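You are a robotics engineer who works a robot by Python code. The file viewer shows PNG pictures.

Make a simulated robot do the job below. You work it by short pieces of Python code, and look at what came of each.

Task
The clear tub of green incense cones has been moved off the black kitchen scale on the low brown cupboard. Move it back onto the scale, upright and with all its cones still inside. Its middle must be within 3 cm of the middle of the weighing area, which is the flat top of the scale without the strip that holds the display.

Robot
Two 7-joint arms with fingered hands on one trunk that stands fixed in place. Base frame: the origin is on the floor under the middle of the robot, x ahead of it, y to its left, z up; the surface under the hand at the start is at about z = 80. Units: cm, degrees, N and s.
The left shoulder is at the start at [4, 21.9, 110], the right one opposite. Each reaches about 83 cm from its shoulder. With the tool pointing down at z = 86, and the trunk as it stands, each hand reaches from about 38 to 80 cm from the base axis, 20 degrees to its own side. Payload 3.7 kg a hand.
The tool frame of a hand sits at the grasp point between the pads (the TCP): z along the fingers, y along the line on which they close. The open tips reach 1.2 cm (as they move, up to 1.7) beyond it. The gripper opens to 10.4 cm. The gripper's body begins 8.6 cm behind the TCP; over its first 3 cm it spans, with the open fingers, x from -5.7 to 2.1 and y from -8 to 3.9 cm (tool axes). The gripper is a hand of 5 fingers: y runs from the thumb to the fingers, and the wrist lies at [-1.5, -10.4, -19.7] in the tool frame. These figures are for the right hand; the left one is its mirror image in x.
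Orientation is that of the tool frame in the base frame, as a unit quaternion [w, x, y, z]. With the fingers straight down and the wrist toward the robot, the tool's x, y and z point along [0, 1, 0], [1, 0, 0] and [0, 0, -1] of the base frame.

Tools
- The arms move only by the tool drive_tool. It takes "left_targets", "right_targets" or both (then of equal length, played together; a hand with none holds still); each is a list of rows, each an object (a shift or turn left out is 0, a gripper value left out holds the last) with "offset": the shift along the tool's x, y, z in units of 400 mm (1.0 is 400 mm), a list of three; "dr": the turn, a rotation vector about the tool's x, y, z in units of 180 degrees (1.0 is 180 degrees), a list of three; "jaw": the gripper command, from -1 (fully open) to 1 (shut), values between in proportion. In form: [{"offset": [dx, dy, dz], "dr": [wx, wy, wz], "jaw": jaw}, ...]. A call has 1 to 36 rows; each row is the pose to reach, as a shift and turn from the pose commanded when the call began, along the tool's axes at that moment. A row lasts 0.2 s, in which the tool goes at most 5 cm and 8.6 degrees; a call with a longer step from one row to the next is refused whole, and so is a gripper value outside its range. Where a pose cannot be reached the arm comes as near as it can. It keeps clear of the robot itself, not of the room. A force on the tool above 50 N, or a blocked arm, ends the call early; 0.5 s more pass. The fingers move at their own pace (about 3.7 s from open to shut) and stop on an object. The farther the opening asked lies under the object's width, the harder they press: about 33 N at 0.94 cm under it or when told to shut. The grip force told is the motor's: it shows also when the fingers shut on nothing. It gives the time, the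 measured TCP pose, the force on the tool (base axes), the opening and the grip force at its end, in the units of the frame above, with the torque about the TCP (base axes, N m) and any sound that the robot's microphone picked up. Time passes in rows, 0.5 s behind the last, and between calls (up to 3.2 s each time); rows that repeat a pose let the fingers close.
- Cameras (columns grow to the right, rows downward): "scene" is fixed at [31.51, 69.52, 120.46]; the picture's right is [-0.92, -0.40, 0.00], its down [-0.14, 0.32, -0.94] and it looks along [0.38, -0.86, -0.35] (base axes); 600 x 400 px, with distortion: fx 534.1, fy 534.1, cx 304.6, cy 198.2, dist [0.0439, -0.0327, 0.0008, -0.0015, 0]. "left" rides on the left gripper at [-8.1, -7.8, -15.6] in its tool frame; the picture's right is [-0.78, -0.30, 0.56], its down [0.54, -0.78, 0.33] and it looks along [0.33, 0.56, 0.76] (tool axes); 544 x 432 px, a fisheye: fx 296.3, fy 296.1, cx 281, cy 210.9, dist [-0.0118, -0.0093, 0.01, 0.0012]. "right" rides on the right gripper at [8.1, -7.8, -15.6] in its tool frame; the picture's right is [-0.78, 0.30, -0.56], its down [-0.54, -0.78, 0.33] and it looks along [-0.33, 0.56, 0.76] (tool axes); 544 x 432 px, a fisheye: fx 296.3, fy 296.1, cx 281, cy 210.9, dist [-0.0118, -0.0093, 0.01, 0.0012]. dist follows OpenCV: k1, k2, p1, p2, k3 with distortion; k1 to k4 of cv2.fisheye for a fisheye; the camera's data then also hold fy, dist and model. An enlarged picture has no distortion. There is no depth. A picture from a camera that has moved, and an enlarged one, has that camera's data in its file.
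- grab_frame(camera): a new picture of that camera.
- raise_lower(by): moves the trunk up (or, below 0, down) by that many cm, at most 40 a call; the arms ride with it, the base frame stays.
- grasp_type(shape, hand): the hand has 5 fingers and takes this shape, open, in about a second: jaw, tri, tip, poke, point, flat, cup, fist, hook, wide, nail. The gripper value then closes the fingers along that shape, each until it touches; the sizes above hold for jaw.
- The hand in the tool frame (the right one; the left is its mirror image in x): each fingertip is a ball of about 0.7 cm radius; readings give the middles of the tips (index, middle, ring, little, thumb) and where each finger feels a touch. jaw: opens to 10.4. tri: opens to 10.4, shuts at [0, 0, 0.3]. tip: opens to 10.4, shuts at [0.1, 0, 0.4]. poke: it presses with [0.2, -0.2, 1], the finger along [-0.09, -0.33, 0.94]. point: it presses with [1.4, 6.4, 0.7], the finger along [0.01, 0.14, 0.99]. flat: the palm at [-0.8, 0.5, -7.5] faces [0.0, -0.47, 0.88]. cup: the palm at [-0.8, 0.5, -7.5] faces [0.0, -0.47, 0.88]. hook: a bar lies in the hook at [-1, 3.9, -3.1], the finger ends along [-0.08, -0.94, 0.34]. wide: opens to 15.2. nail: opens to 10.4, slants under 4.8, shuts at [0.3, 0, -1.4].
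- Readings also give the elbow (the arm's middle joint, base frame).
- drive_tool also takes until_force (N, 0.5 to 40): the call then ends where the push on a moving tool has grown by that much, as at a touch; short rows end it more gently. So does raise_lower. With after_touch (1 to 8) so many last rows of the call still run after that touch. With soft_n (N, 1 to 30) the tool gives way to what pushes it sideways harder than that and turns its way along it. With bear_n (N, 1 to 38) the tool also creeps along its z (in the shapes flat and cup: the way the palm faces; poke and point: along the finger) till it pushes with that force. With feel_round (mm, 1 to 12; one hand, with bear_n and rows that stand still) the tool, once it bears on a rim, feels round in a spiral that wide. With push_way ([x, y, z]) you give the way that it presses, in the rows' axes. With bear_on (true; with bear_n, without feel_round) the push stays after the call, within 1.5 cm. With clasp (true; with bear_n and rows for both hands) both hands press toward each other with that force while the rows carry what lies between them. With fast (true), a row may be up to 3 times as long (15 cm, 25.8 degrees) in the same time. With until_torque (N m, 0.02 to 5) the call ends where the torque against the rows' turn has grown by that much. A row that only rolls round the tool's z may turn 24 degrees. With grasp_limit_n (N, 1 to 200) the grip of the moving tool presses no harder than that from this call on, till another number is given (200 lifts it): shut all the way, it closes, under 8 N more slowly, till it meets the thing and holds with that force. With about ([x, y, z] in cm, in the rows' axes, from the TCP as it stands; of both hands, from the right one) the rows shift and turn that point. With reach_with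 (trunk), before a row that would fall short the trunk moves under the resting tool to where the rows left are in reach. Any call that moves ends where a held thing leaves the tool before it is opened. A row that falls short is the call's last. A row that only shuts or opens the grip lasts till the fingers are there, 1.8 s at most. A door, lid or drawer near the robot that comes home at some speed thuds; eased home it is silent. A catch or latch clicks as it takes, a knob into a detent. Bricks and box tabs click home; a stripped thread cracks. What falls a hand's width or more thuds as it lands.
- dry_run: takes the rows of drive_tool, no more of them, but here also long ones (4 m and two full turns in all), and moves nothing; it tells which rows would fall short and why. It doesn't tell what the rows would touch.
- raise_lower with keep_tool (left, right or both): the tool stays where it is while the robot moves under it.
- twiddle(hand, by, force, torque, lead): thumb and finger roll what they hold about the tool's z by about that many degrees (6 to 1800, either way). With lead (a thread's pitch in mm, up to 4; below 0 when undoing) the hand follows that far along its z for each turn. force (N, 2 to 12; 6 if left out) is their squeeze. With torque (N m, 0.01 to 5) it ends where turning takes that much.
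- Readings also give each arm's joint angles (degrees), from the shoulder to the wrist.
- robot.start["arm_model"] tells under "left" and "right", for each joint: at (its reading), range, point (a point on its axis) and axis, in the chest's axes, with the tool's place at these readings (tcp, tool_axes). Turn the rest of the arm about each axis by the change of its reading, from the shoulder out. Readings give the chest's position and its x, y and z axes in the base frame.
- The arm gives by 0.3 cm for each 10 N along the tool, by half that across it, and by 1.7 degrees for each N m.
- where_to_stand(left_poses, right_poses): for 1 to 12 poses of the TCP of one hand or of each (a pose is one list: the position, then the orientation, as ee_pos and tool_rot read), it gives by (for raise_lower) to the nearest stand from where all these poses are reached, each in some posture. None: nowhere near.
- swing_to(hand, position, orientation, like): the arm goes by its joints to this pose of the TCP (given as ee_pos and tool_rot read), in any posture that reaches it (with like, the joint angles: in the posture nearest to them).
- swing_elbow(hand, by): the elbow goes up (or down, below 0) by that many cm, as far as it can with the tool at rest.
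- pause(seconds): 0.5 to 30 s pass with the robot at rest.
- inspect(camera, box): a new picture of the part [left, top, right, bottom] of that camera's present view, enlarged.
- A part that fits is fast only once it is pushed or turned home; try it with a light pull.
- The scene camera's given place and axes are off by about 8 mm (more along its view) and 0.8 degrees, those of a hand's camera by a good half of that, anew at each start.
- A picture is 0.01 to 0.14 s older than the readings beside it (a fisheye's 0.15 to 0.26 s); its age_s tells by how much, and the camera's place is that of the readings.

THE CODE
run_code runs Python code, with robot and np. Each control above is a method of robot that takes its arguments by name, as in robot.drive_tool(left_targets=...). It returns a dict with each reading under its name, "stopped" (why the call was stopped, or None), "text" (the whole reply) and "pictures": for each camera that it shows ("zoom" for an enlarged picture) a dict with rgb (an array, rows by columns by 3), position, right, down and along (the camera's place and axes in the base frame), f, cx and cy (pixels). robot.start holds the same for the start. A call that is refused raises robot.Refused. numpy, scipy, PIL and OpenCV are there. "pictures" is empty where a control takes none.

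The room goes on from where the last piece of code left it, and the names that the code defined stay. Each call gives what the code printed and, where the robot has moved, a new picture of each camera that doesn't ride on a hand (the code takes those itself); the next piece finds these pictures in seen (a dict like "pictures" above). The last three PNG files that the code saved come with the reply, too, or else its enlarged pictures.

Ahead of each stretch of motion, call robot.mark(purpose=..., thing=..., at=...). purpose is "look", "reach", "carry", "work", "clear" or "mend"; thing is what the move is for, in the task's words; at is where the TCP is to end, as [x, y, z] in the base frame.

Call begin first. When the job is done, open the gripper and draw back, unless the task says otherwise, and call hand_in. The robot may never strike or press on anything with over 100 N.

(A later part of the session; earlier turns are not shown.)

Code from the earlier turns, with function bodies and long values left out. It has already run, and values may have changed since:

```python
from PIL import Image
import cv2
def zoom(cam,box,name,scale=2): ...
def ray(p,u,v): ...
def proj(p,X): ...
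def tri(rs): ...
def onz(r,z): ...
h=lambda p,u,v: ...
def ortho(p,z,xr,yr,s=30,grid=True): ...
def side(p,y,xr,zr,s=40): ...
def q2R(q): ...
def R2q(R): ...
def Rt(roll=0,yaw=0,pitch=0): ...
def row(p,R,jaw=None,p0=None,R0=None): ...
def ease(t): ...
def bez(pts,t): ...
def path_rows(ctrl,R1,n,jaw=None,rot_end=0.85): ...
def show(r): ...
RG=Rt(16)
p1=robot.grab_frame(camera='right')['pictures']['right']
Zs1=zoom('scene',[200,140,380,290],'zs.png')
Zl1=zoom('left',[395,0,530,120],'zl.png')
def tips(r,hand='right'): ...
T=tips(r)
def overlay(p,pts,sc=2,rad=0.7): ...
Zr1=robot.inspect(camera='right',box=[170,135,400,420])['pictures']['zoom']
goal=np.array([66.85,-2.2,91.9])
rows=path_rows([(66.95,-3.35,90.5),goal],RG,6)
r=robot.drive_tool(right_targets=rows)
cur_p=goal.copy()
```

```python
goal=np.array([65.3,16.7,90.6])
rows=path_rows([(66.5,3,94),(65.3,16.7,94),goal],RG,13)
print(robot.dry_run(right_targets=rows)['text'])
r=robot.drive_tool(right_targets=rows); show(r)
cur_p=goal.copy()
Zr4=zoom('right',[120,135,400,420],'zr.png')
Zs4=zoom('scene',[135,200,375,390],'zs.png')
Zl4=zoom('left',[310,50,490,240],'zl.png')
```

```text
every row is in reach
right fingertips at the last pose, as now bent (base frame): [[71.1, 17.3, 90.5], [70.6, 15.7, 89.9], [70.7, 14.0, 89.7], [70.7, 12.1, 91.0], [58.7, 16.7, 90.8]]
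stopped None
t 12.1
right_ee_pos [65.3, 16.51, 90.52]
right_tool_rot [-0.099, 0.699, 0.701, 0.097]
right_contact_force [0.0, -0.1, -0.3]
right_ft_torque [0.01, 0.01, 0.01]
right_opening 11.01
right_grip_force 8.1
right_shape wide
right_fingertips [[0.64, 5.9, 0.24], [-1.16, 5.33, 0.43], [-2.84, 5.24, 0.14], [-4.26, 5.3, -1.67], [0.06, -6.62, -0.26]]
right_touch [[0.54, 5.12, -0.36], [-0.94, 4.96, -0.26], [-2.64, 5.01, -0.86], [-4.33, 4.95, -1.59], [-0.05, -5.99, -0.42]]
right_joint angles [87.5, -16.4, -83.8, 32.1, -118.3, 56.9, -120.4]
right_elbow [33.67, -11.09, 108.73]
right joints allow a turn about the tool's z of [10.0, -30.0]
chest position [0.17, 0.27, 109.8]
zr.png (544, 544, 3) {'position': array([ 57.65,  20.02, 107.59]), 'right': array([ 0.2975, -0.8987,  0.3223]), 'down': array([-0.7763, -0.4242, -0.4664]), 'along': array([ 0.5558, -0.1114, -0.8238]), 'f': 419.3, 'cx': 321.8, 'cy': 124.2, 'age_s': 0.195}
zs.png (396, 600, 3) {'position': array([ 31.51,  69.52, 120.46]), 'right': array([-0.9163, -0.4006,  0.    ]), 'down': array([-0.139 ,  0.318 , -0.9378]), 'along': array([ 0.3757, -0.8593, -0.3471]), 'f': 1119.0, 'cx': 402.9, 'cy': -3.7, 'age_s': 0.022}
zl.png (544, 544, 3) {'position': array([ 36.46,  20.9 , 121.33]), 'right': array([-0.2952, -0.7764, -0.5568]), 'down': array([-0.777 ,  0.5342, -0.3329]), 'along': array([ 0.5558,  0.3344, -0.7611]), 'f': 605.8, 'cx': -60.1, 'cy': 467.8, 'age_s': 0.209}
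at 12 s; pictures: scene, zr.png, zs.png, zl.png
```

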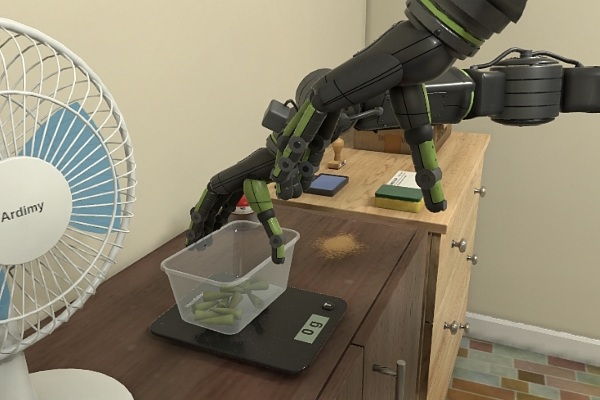

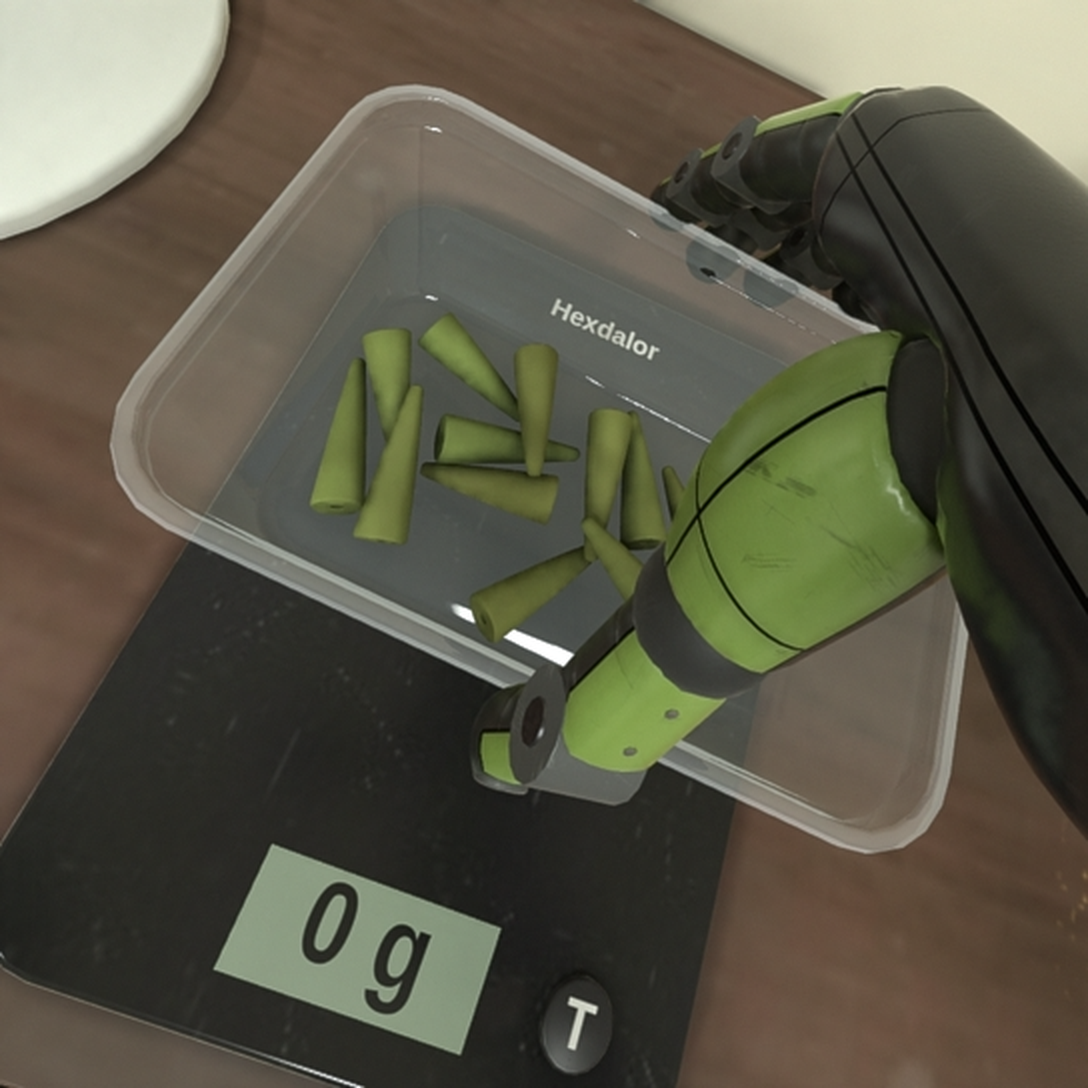

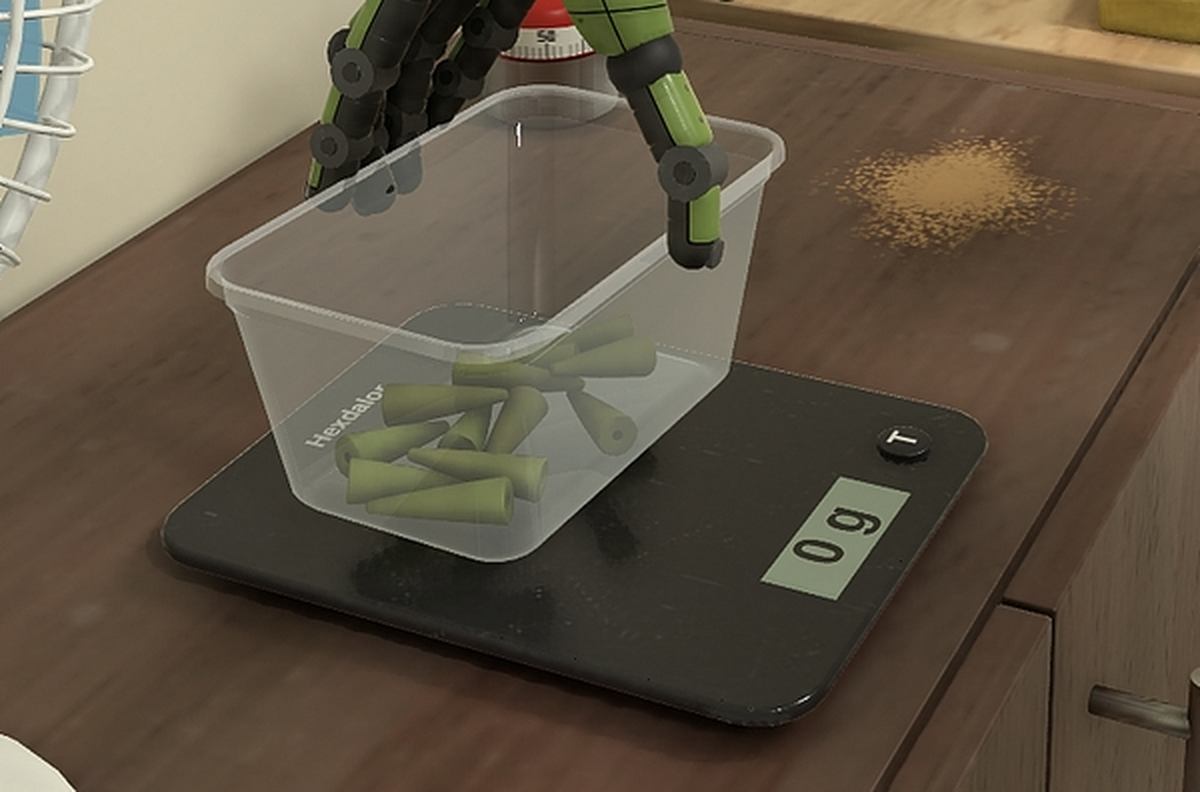

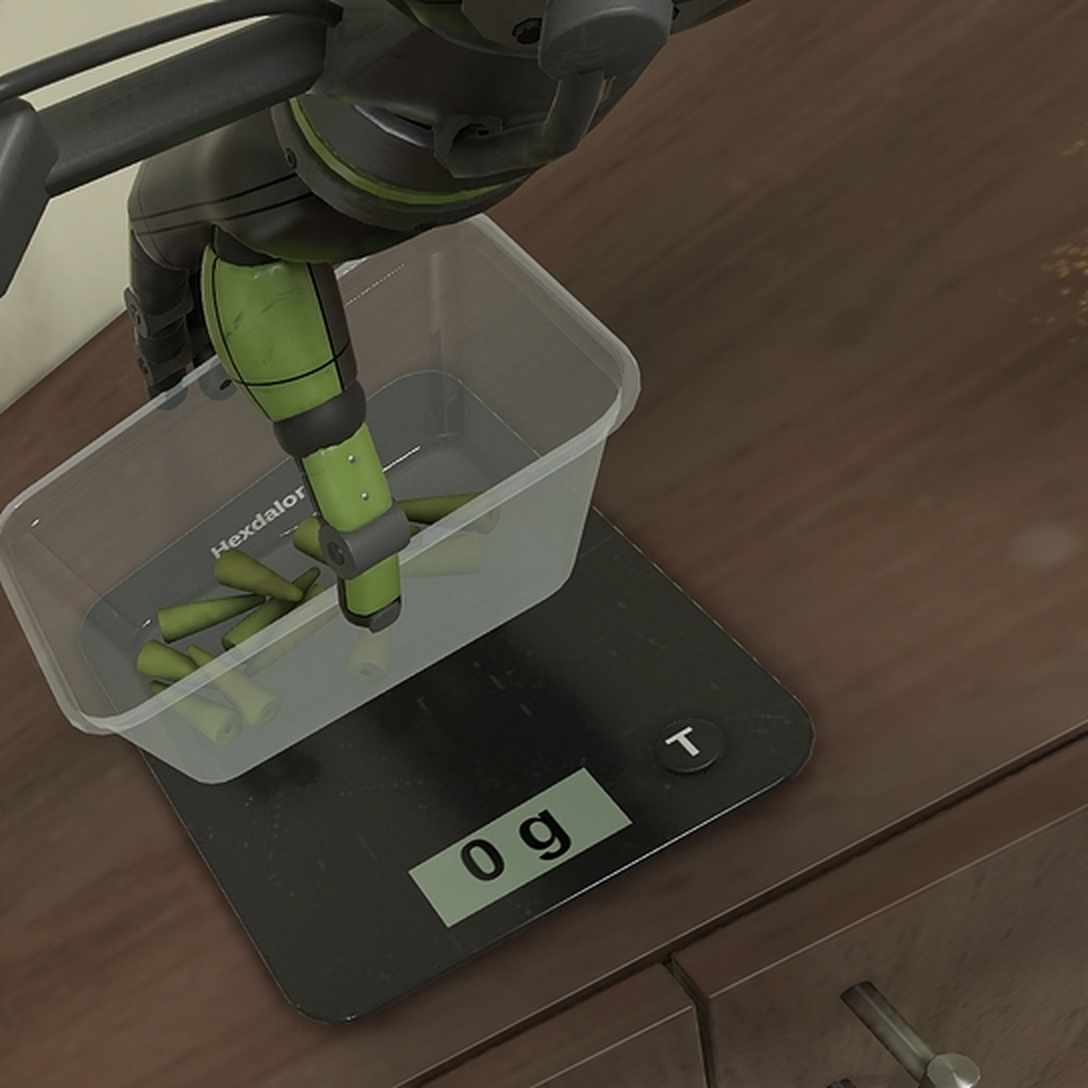

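```python
goal=np.array([65.3,16.75,89.2])
rows=[row(cur_p+(goal-cur_p)*u,RG) for u in (0.25,0.48,0.66,0.8,0.9,1.0)]
r=robot.drive_tool(right_targets=rows,until_force=2.5); print(r['text'])
Zr5=zoom('right',[120,135,400,420],'zr.png')
Zs5=zoom('scene',[135,200,375,390],'zs.png')
```

```text
t: 14.1
left_ee_pos: [44.2, 29.1, 105.74]
left_tool_rot: [0.0, 0.707, 0.707, 0.0]
left_contact_force: [0.4, -0.1, 0.6]
left_ft_torque: [-0.02, 0.01, -0.01]
left_opening: 10.34
left_grip_force: 0.1
left_shape: jaw
left_fingertips: [[-0.63, 5.79, 0.32], [1.04, 5.92, 0.31], [2.84, 6.04, 0.0], [4.27, 5.7, -1.94], [-0.05, -5.93, 0.15]]
left_joint angles: [-14.8, 122.3, 31.0, 118.8, 96.1, -59.1, 49.2]
left_elbow: [9.92, 48.16, 126.55]
right_ee_pos: [65.17, 16.61, 89.43]
right_tool_rot: [-0.099, 0.7, 0.701, 0.097]
right_contact_force: [-0.2, -0.9, 1.0]
right_ft_torque: [-0.03, 0.09, 0.0]
right_opening: 10.85
right_grip_force: 8.0
right_shape: wide
right_fingertips: [[0.63, 5.79, 0.26], [-1.16, 5.33, 0.43], [-2.72, 5.33, 0.09], [-4.26, 5.84, -2.05], [0.06, -6.62, -0.26]]
right_touch: [[0.64, 5.23, -0.41], [-0.98, 5.06, -0.19], [-2.69, 4.96, -0.88], -, [-0.02, -6.03, -0.35]]
right_joint angles: [86.4, -15.9, -84.6, 33.1, -118.9, 56.2, -119.3]
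right_elbow: [33.65, -11.15, 108.21]
right joints allow a turn about the tool's z of: [10.0, -30.0]
trunk travel left (down, up): [-33.5, 13.6]
chest position: [0.15, 0.27, 109.8]
chest axes: [[1.0, 0.0, -0.0019], [0.0, 1.0, -0.0022], [0.0019, 0.0022, 1.0]]
stopped in row 6 (right hand): the force on the tool changed by as much as was asked; the commanded pose now lies on the row's line, as far along as the tool got
zr.png (544, 544, 3) {'position': array([ 57.43,  20.01, 106.58]), 'right': array([ 0.2974, -0.8988,  0.3222]), 'down': array([-0.7756, -0.4242, -0.4673]), 'along': array([ 0.5566, -0.1109, -0.8233]), 'f': 419.3, 'cx': 321.8, 'cy': 124.2, 'age_s': 0.177}
zs.png (396, 600, 3) {'position': array([ 31.51,  69.52, 120.46]), 'right': array([-0.9163, -0.4006,  0.    ]), 'down': array([-0.139 ,  0.318 , -0.9378]), 'along': array([ 0.3757, -0.8593, -0.3471]), 'f': 1119.0, 'cx': 402.9, 'cy': -3.7, 'age_s': 0.037}
at 14 s; pictures: scene, zr.png, zs.png
```

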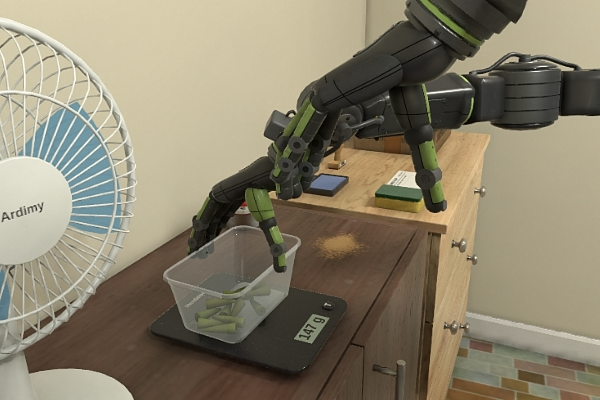

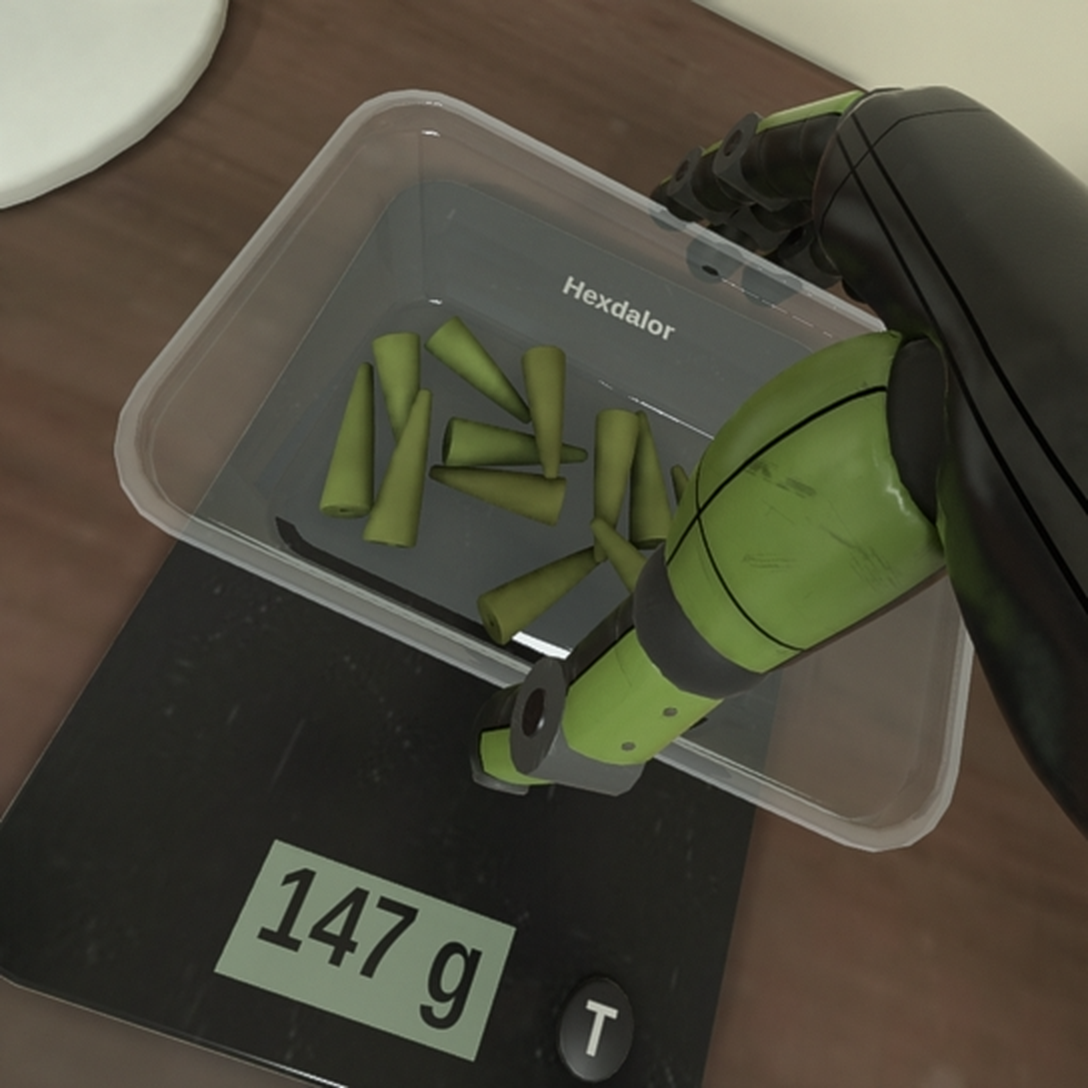

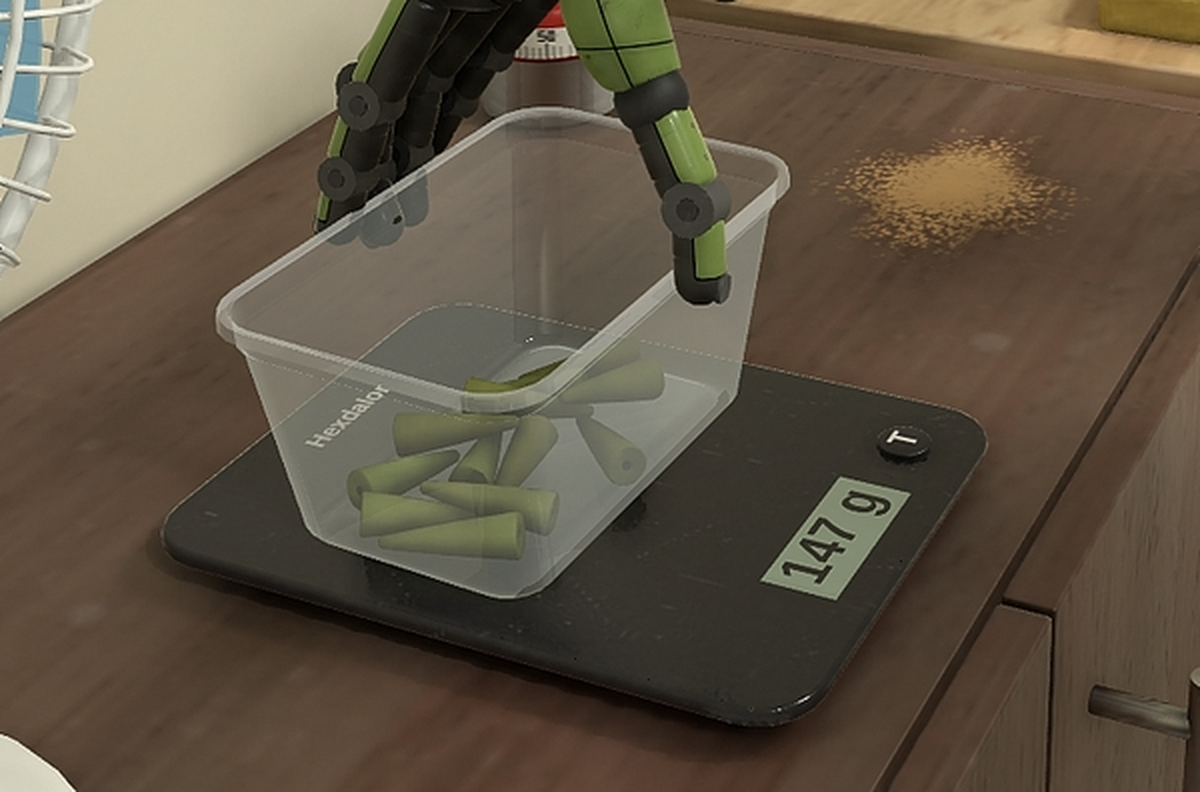

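```python
cur_p=np.array([65.3,16.74,89.4])
goal=np.array([58.5,1.0,104.5])
robot.mark(purpose='clear',thing='clear tub of green incense cones',at=goal.tolist())
rows=path_rows([(65.0,16.0,98),(63,11,103),goal],RG,11)
d=robot.dry_run(right_targets=rows)['text']; print(d)
r=robot.drive_tool(right_targets=[{'jaw':-0.86}]); show(r)
if r['right_opening']>13.3 and d.startswith('every row'):
    r=robot.drive_tool(right_targets=rows); print(r['text']); cur_p=goal.copy()
Zs6=zoom('scene',[135,200,375,390],'zs.png')
Zl6=zoom('left',[300,50,490,240],'zl.png')
p6=robot.grab_frame(camera='right')['pictures']['right']
Image.fromarray(p6['rgb']).resize((1088,864),Image.LANCZOS).save('r1.png')
```

```text
every row is in reach
right fingertips at the last pose, as now bent (base frame): [[64.3, 1.6, 104.4], [63.8, 0.0, 103.8], [63.9, -1.6, 103.6], [64.3, -3.7, 105.2], [51.9, 1.0, 104.7]]
stopped None
t 15.3
right_ee_pos [65.36, 16.44, 89.17]
right_tool_rot [-0.099, 0.699, 0.701, 0.097]
right_contact_force [0.4, -1.4, 0.0]
right_mean force [-0.07, 0.25, 0.04]
right_ft_torque [-0.04, 0.0, -0.03]
right_opening 14.11
right_grip_force 0.1
right_shape wide
right_fingertips [[0.66, 7.67, -1.01], [-1.12, 7.71, -0.76], [-2.67, 7.79, -1.26], [-4.45, 7.31, -3.25], [-0.04, -7.91, -0.95]]
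right_joint angles [86.3, -15.7, -84.7, 33.5, -119.1, 56.1, -119.1]
right_elbow [33.73, -11.51, 108.26]
right joints allow a turn about the tool's z of [10.0, -30.0]
chest position [0.15, 0.28, 109.8]
t: 17.9
left_ee_pos: [44.2, 29.12, 105.74]
left_tool_rot: [0.0, 0.707, 0.707, 0.0]
left_contact_force: [0.7, -0.3, 0.0]
left_ft_torque: [-0.01, 0.02, -0.02]
left_opening: 10.34
left_grip_force: 0.1
left_shape: jaw
left_fingertips: [[-0.63, 5.79, 0.32], [1.04, 5.92, 0.31], [2.84, 6.04, 0.0], [4.27, 5.7, -1.94], [-0.05, -5.93, 0.15]]
left_joint angles: [-14.8, 122.1, 30.9, 118.8, 96.1, -59.1, 49.0]
left_elbow: [10.17, 48.25, 126.31]
right_ee_pos: [58.51, 0.99, 104.4]
right_tool_rot: [-0.098, 0.7, 0.701, 0.098]
right_contact_force: [0.8, 0.2, -0.5]
right_ft_torque: [0.02, 0.0, -0.01]
right_opening: 14.11
right_grip_force: 0.0
right_shape: wide
right_fingertips: [[0.66, 7.67, -1.01], [-1.1, 7.89, -0.93], [-2.67, 7.79, -1.26], [-4.45, 7.31, -3.25], [-0.04, -7.91, -0.95]]
right_joint angles: [101.3, 20.0, -81.7, 82.8, -108.7, 74.2, -109.5]
right_elbow: [33.78, -30.72, 115.9]
right joints allow a turn about the tool's z of: [80.0, -40.0]
trunk travel left (down, up): [-33.5, 13.6]
chest position: [0.27, 0.05, 109.63]
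chest axes: [[1.0, 0.0, -0.0017], [0.0, 1.0, -0.0012], [0.0017, 0.0012, 1.0]]
zs.png (396, 600, 3) {'position': array([ 31.51,  69.52, 120.46]), 'right': array([-0.9163, -0.4006,  0.    ]), 'down': array([-0.139 ,  0.318 , -0.9378]), 'along': array([ 0.3757, -0.8593, -0.3471]), 'f': 1119.0, 'cx': 402.9, 'cy': -3.7, 'age_s': 0.048}
zl.png (544, 544, 3) {'position': array([ 36.45,  20.95, 121.33]), 'right': array([-0.2952, -0.7768, -0.5563]), 'down': array([-0.777 ,  0.534 , -0.3333]), 'along': array([ 0.5558,  0.3339, -0.7613]), 'f': 583.4, 'cx': -37.7, 'cy': 460.7, 'age_s': 0.201}
at 18 s; pictures: scene, zs.png, zl.png, r1.png
```

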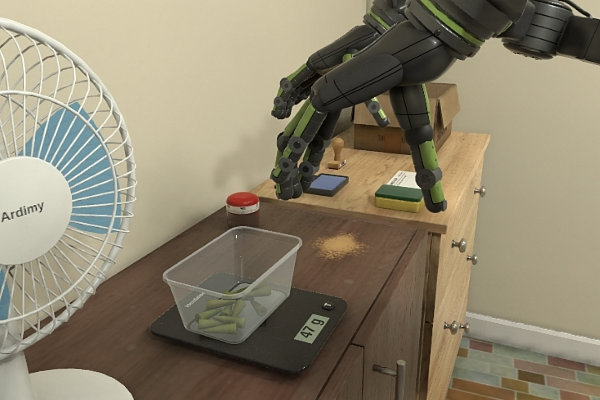

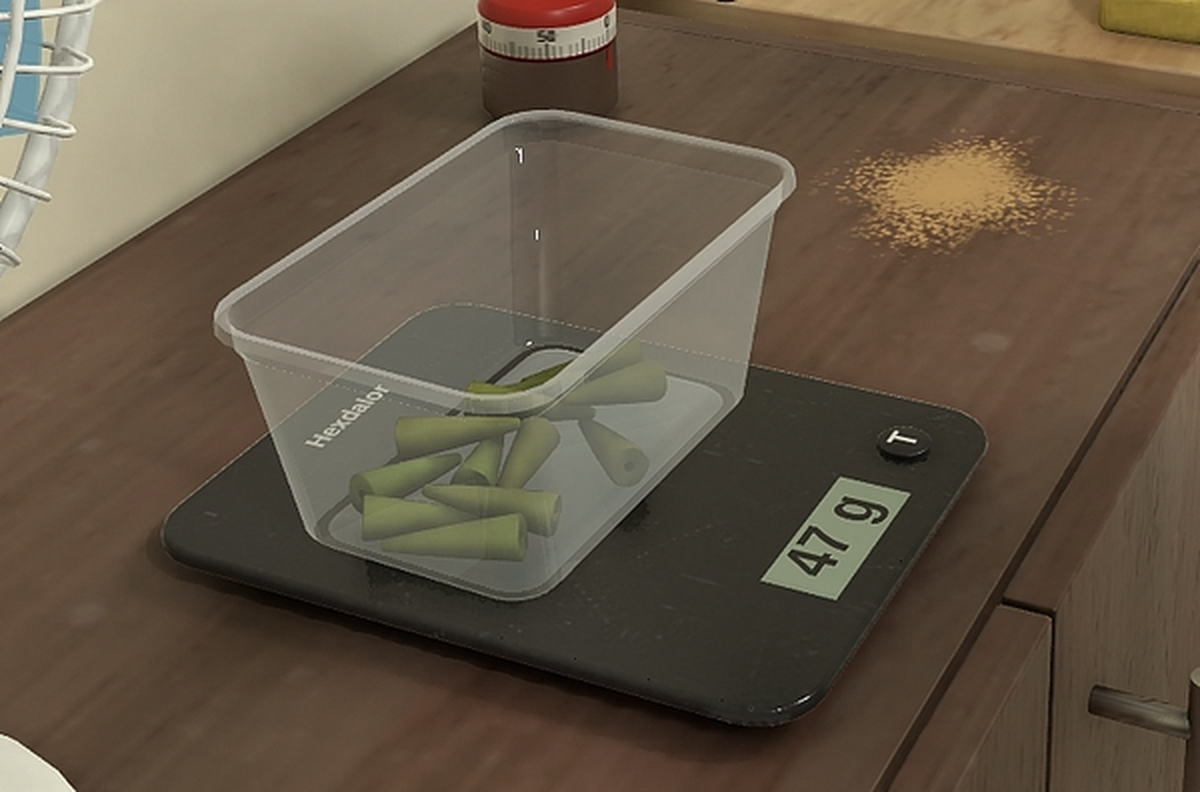

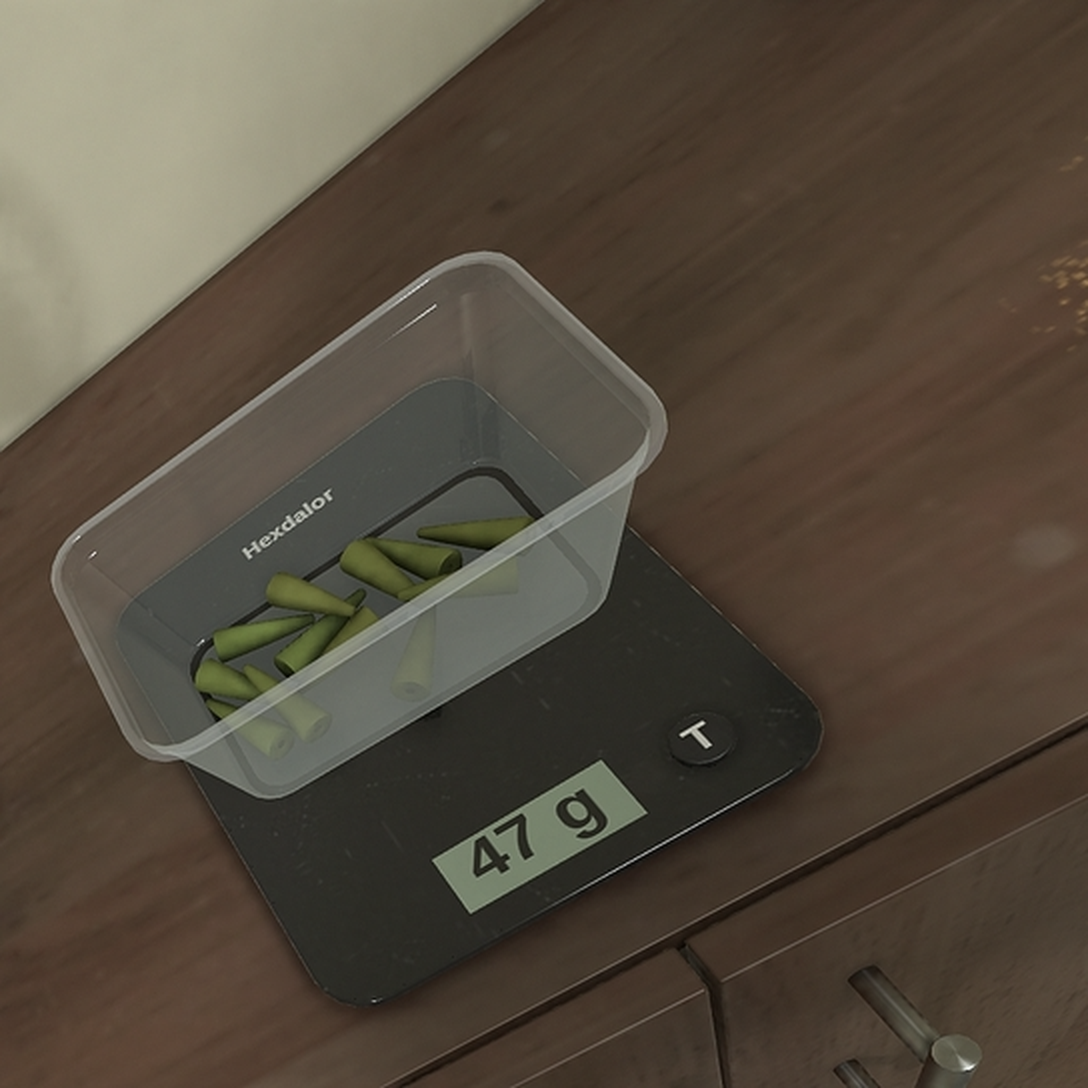

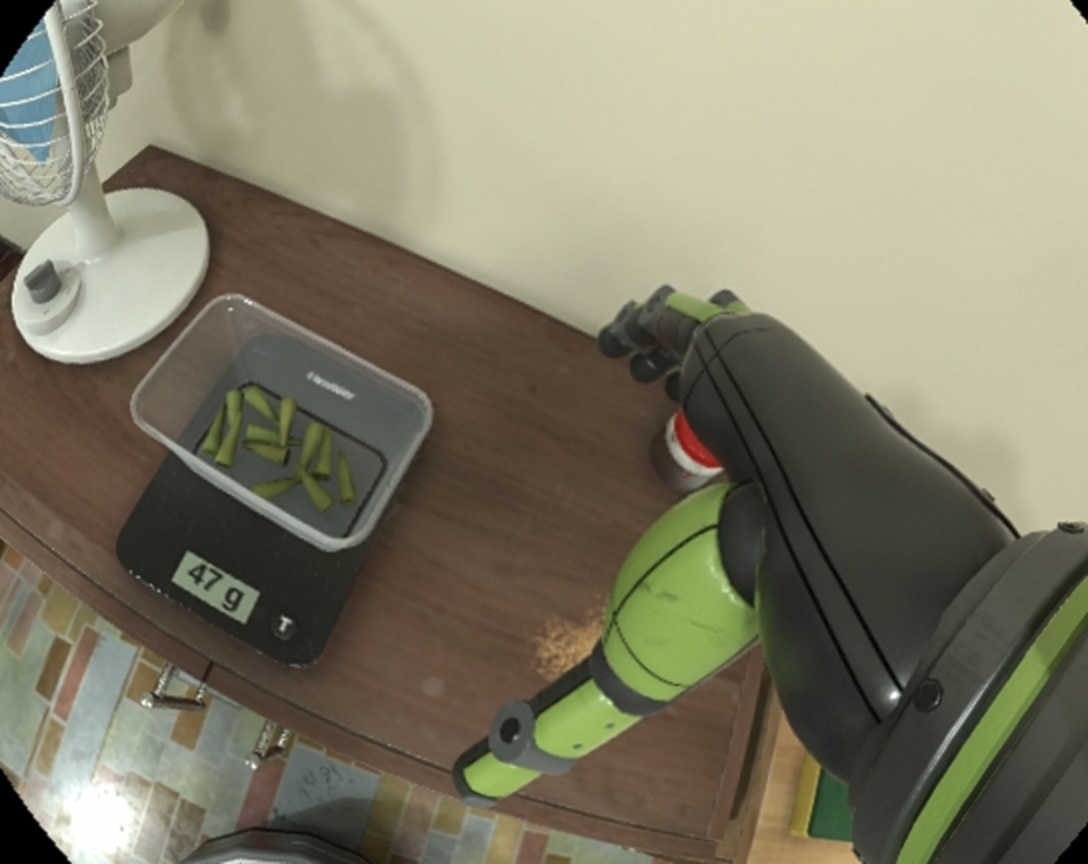

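```python
Zr6=robot.inspect(camera='right',box=[50,140,225,340])['pictures']['zoom']
Image.fromarray(np.hstack([ortho(Zl6,81.95,(48,78),(4,30),24),ortho(Zr6,81.95,(48,78),(4,30),24)])).save('o3.png')
```

```text
at 18 s; pictures: o3.png
```

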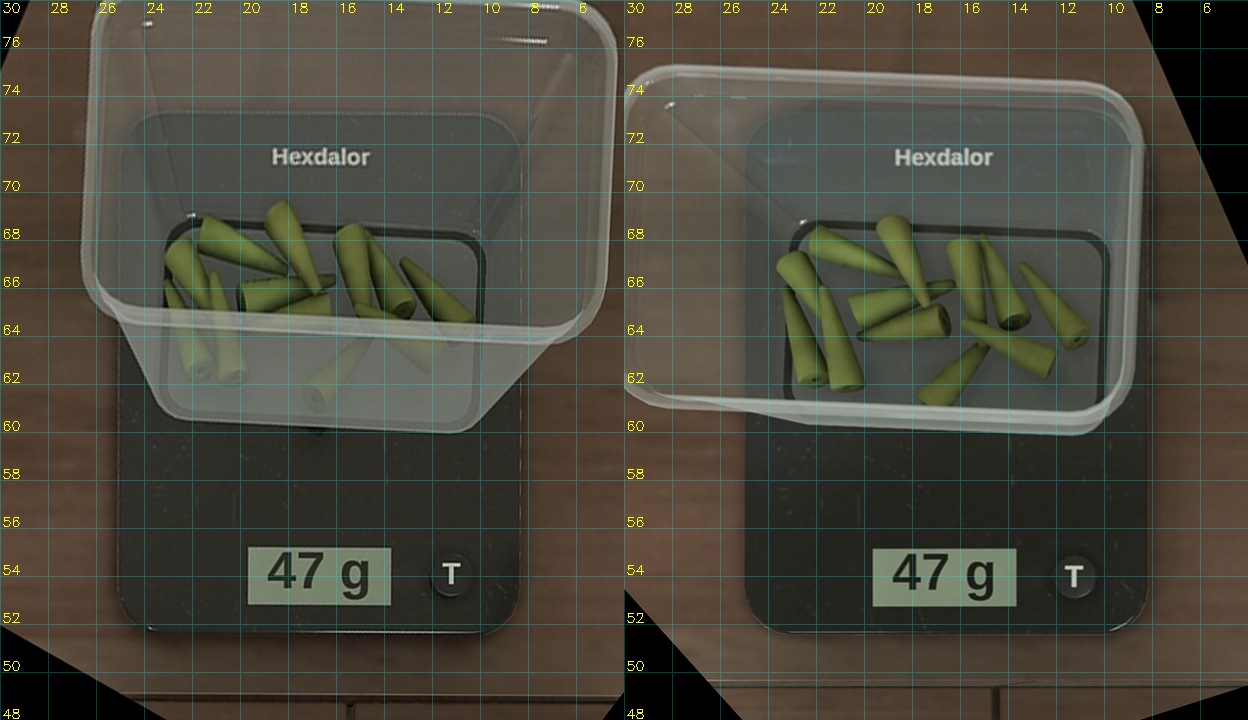

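Request:
hand_in()

```text
Handed in.
```

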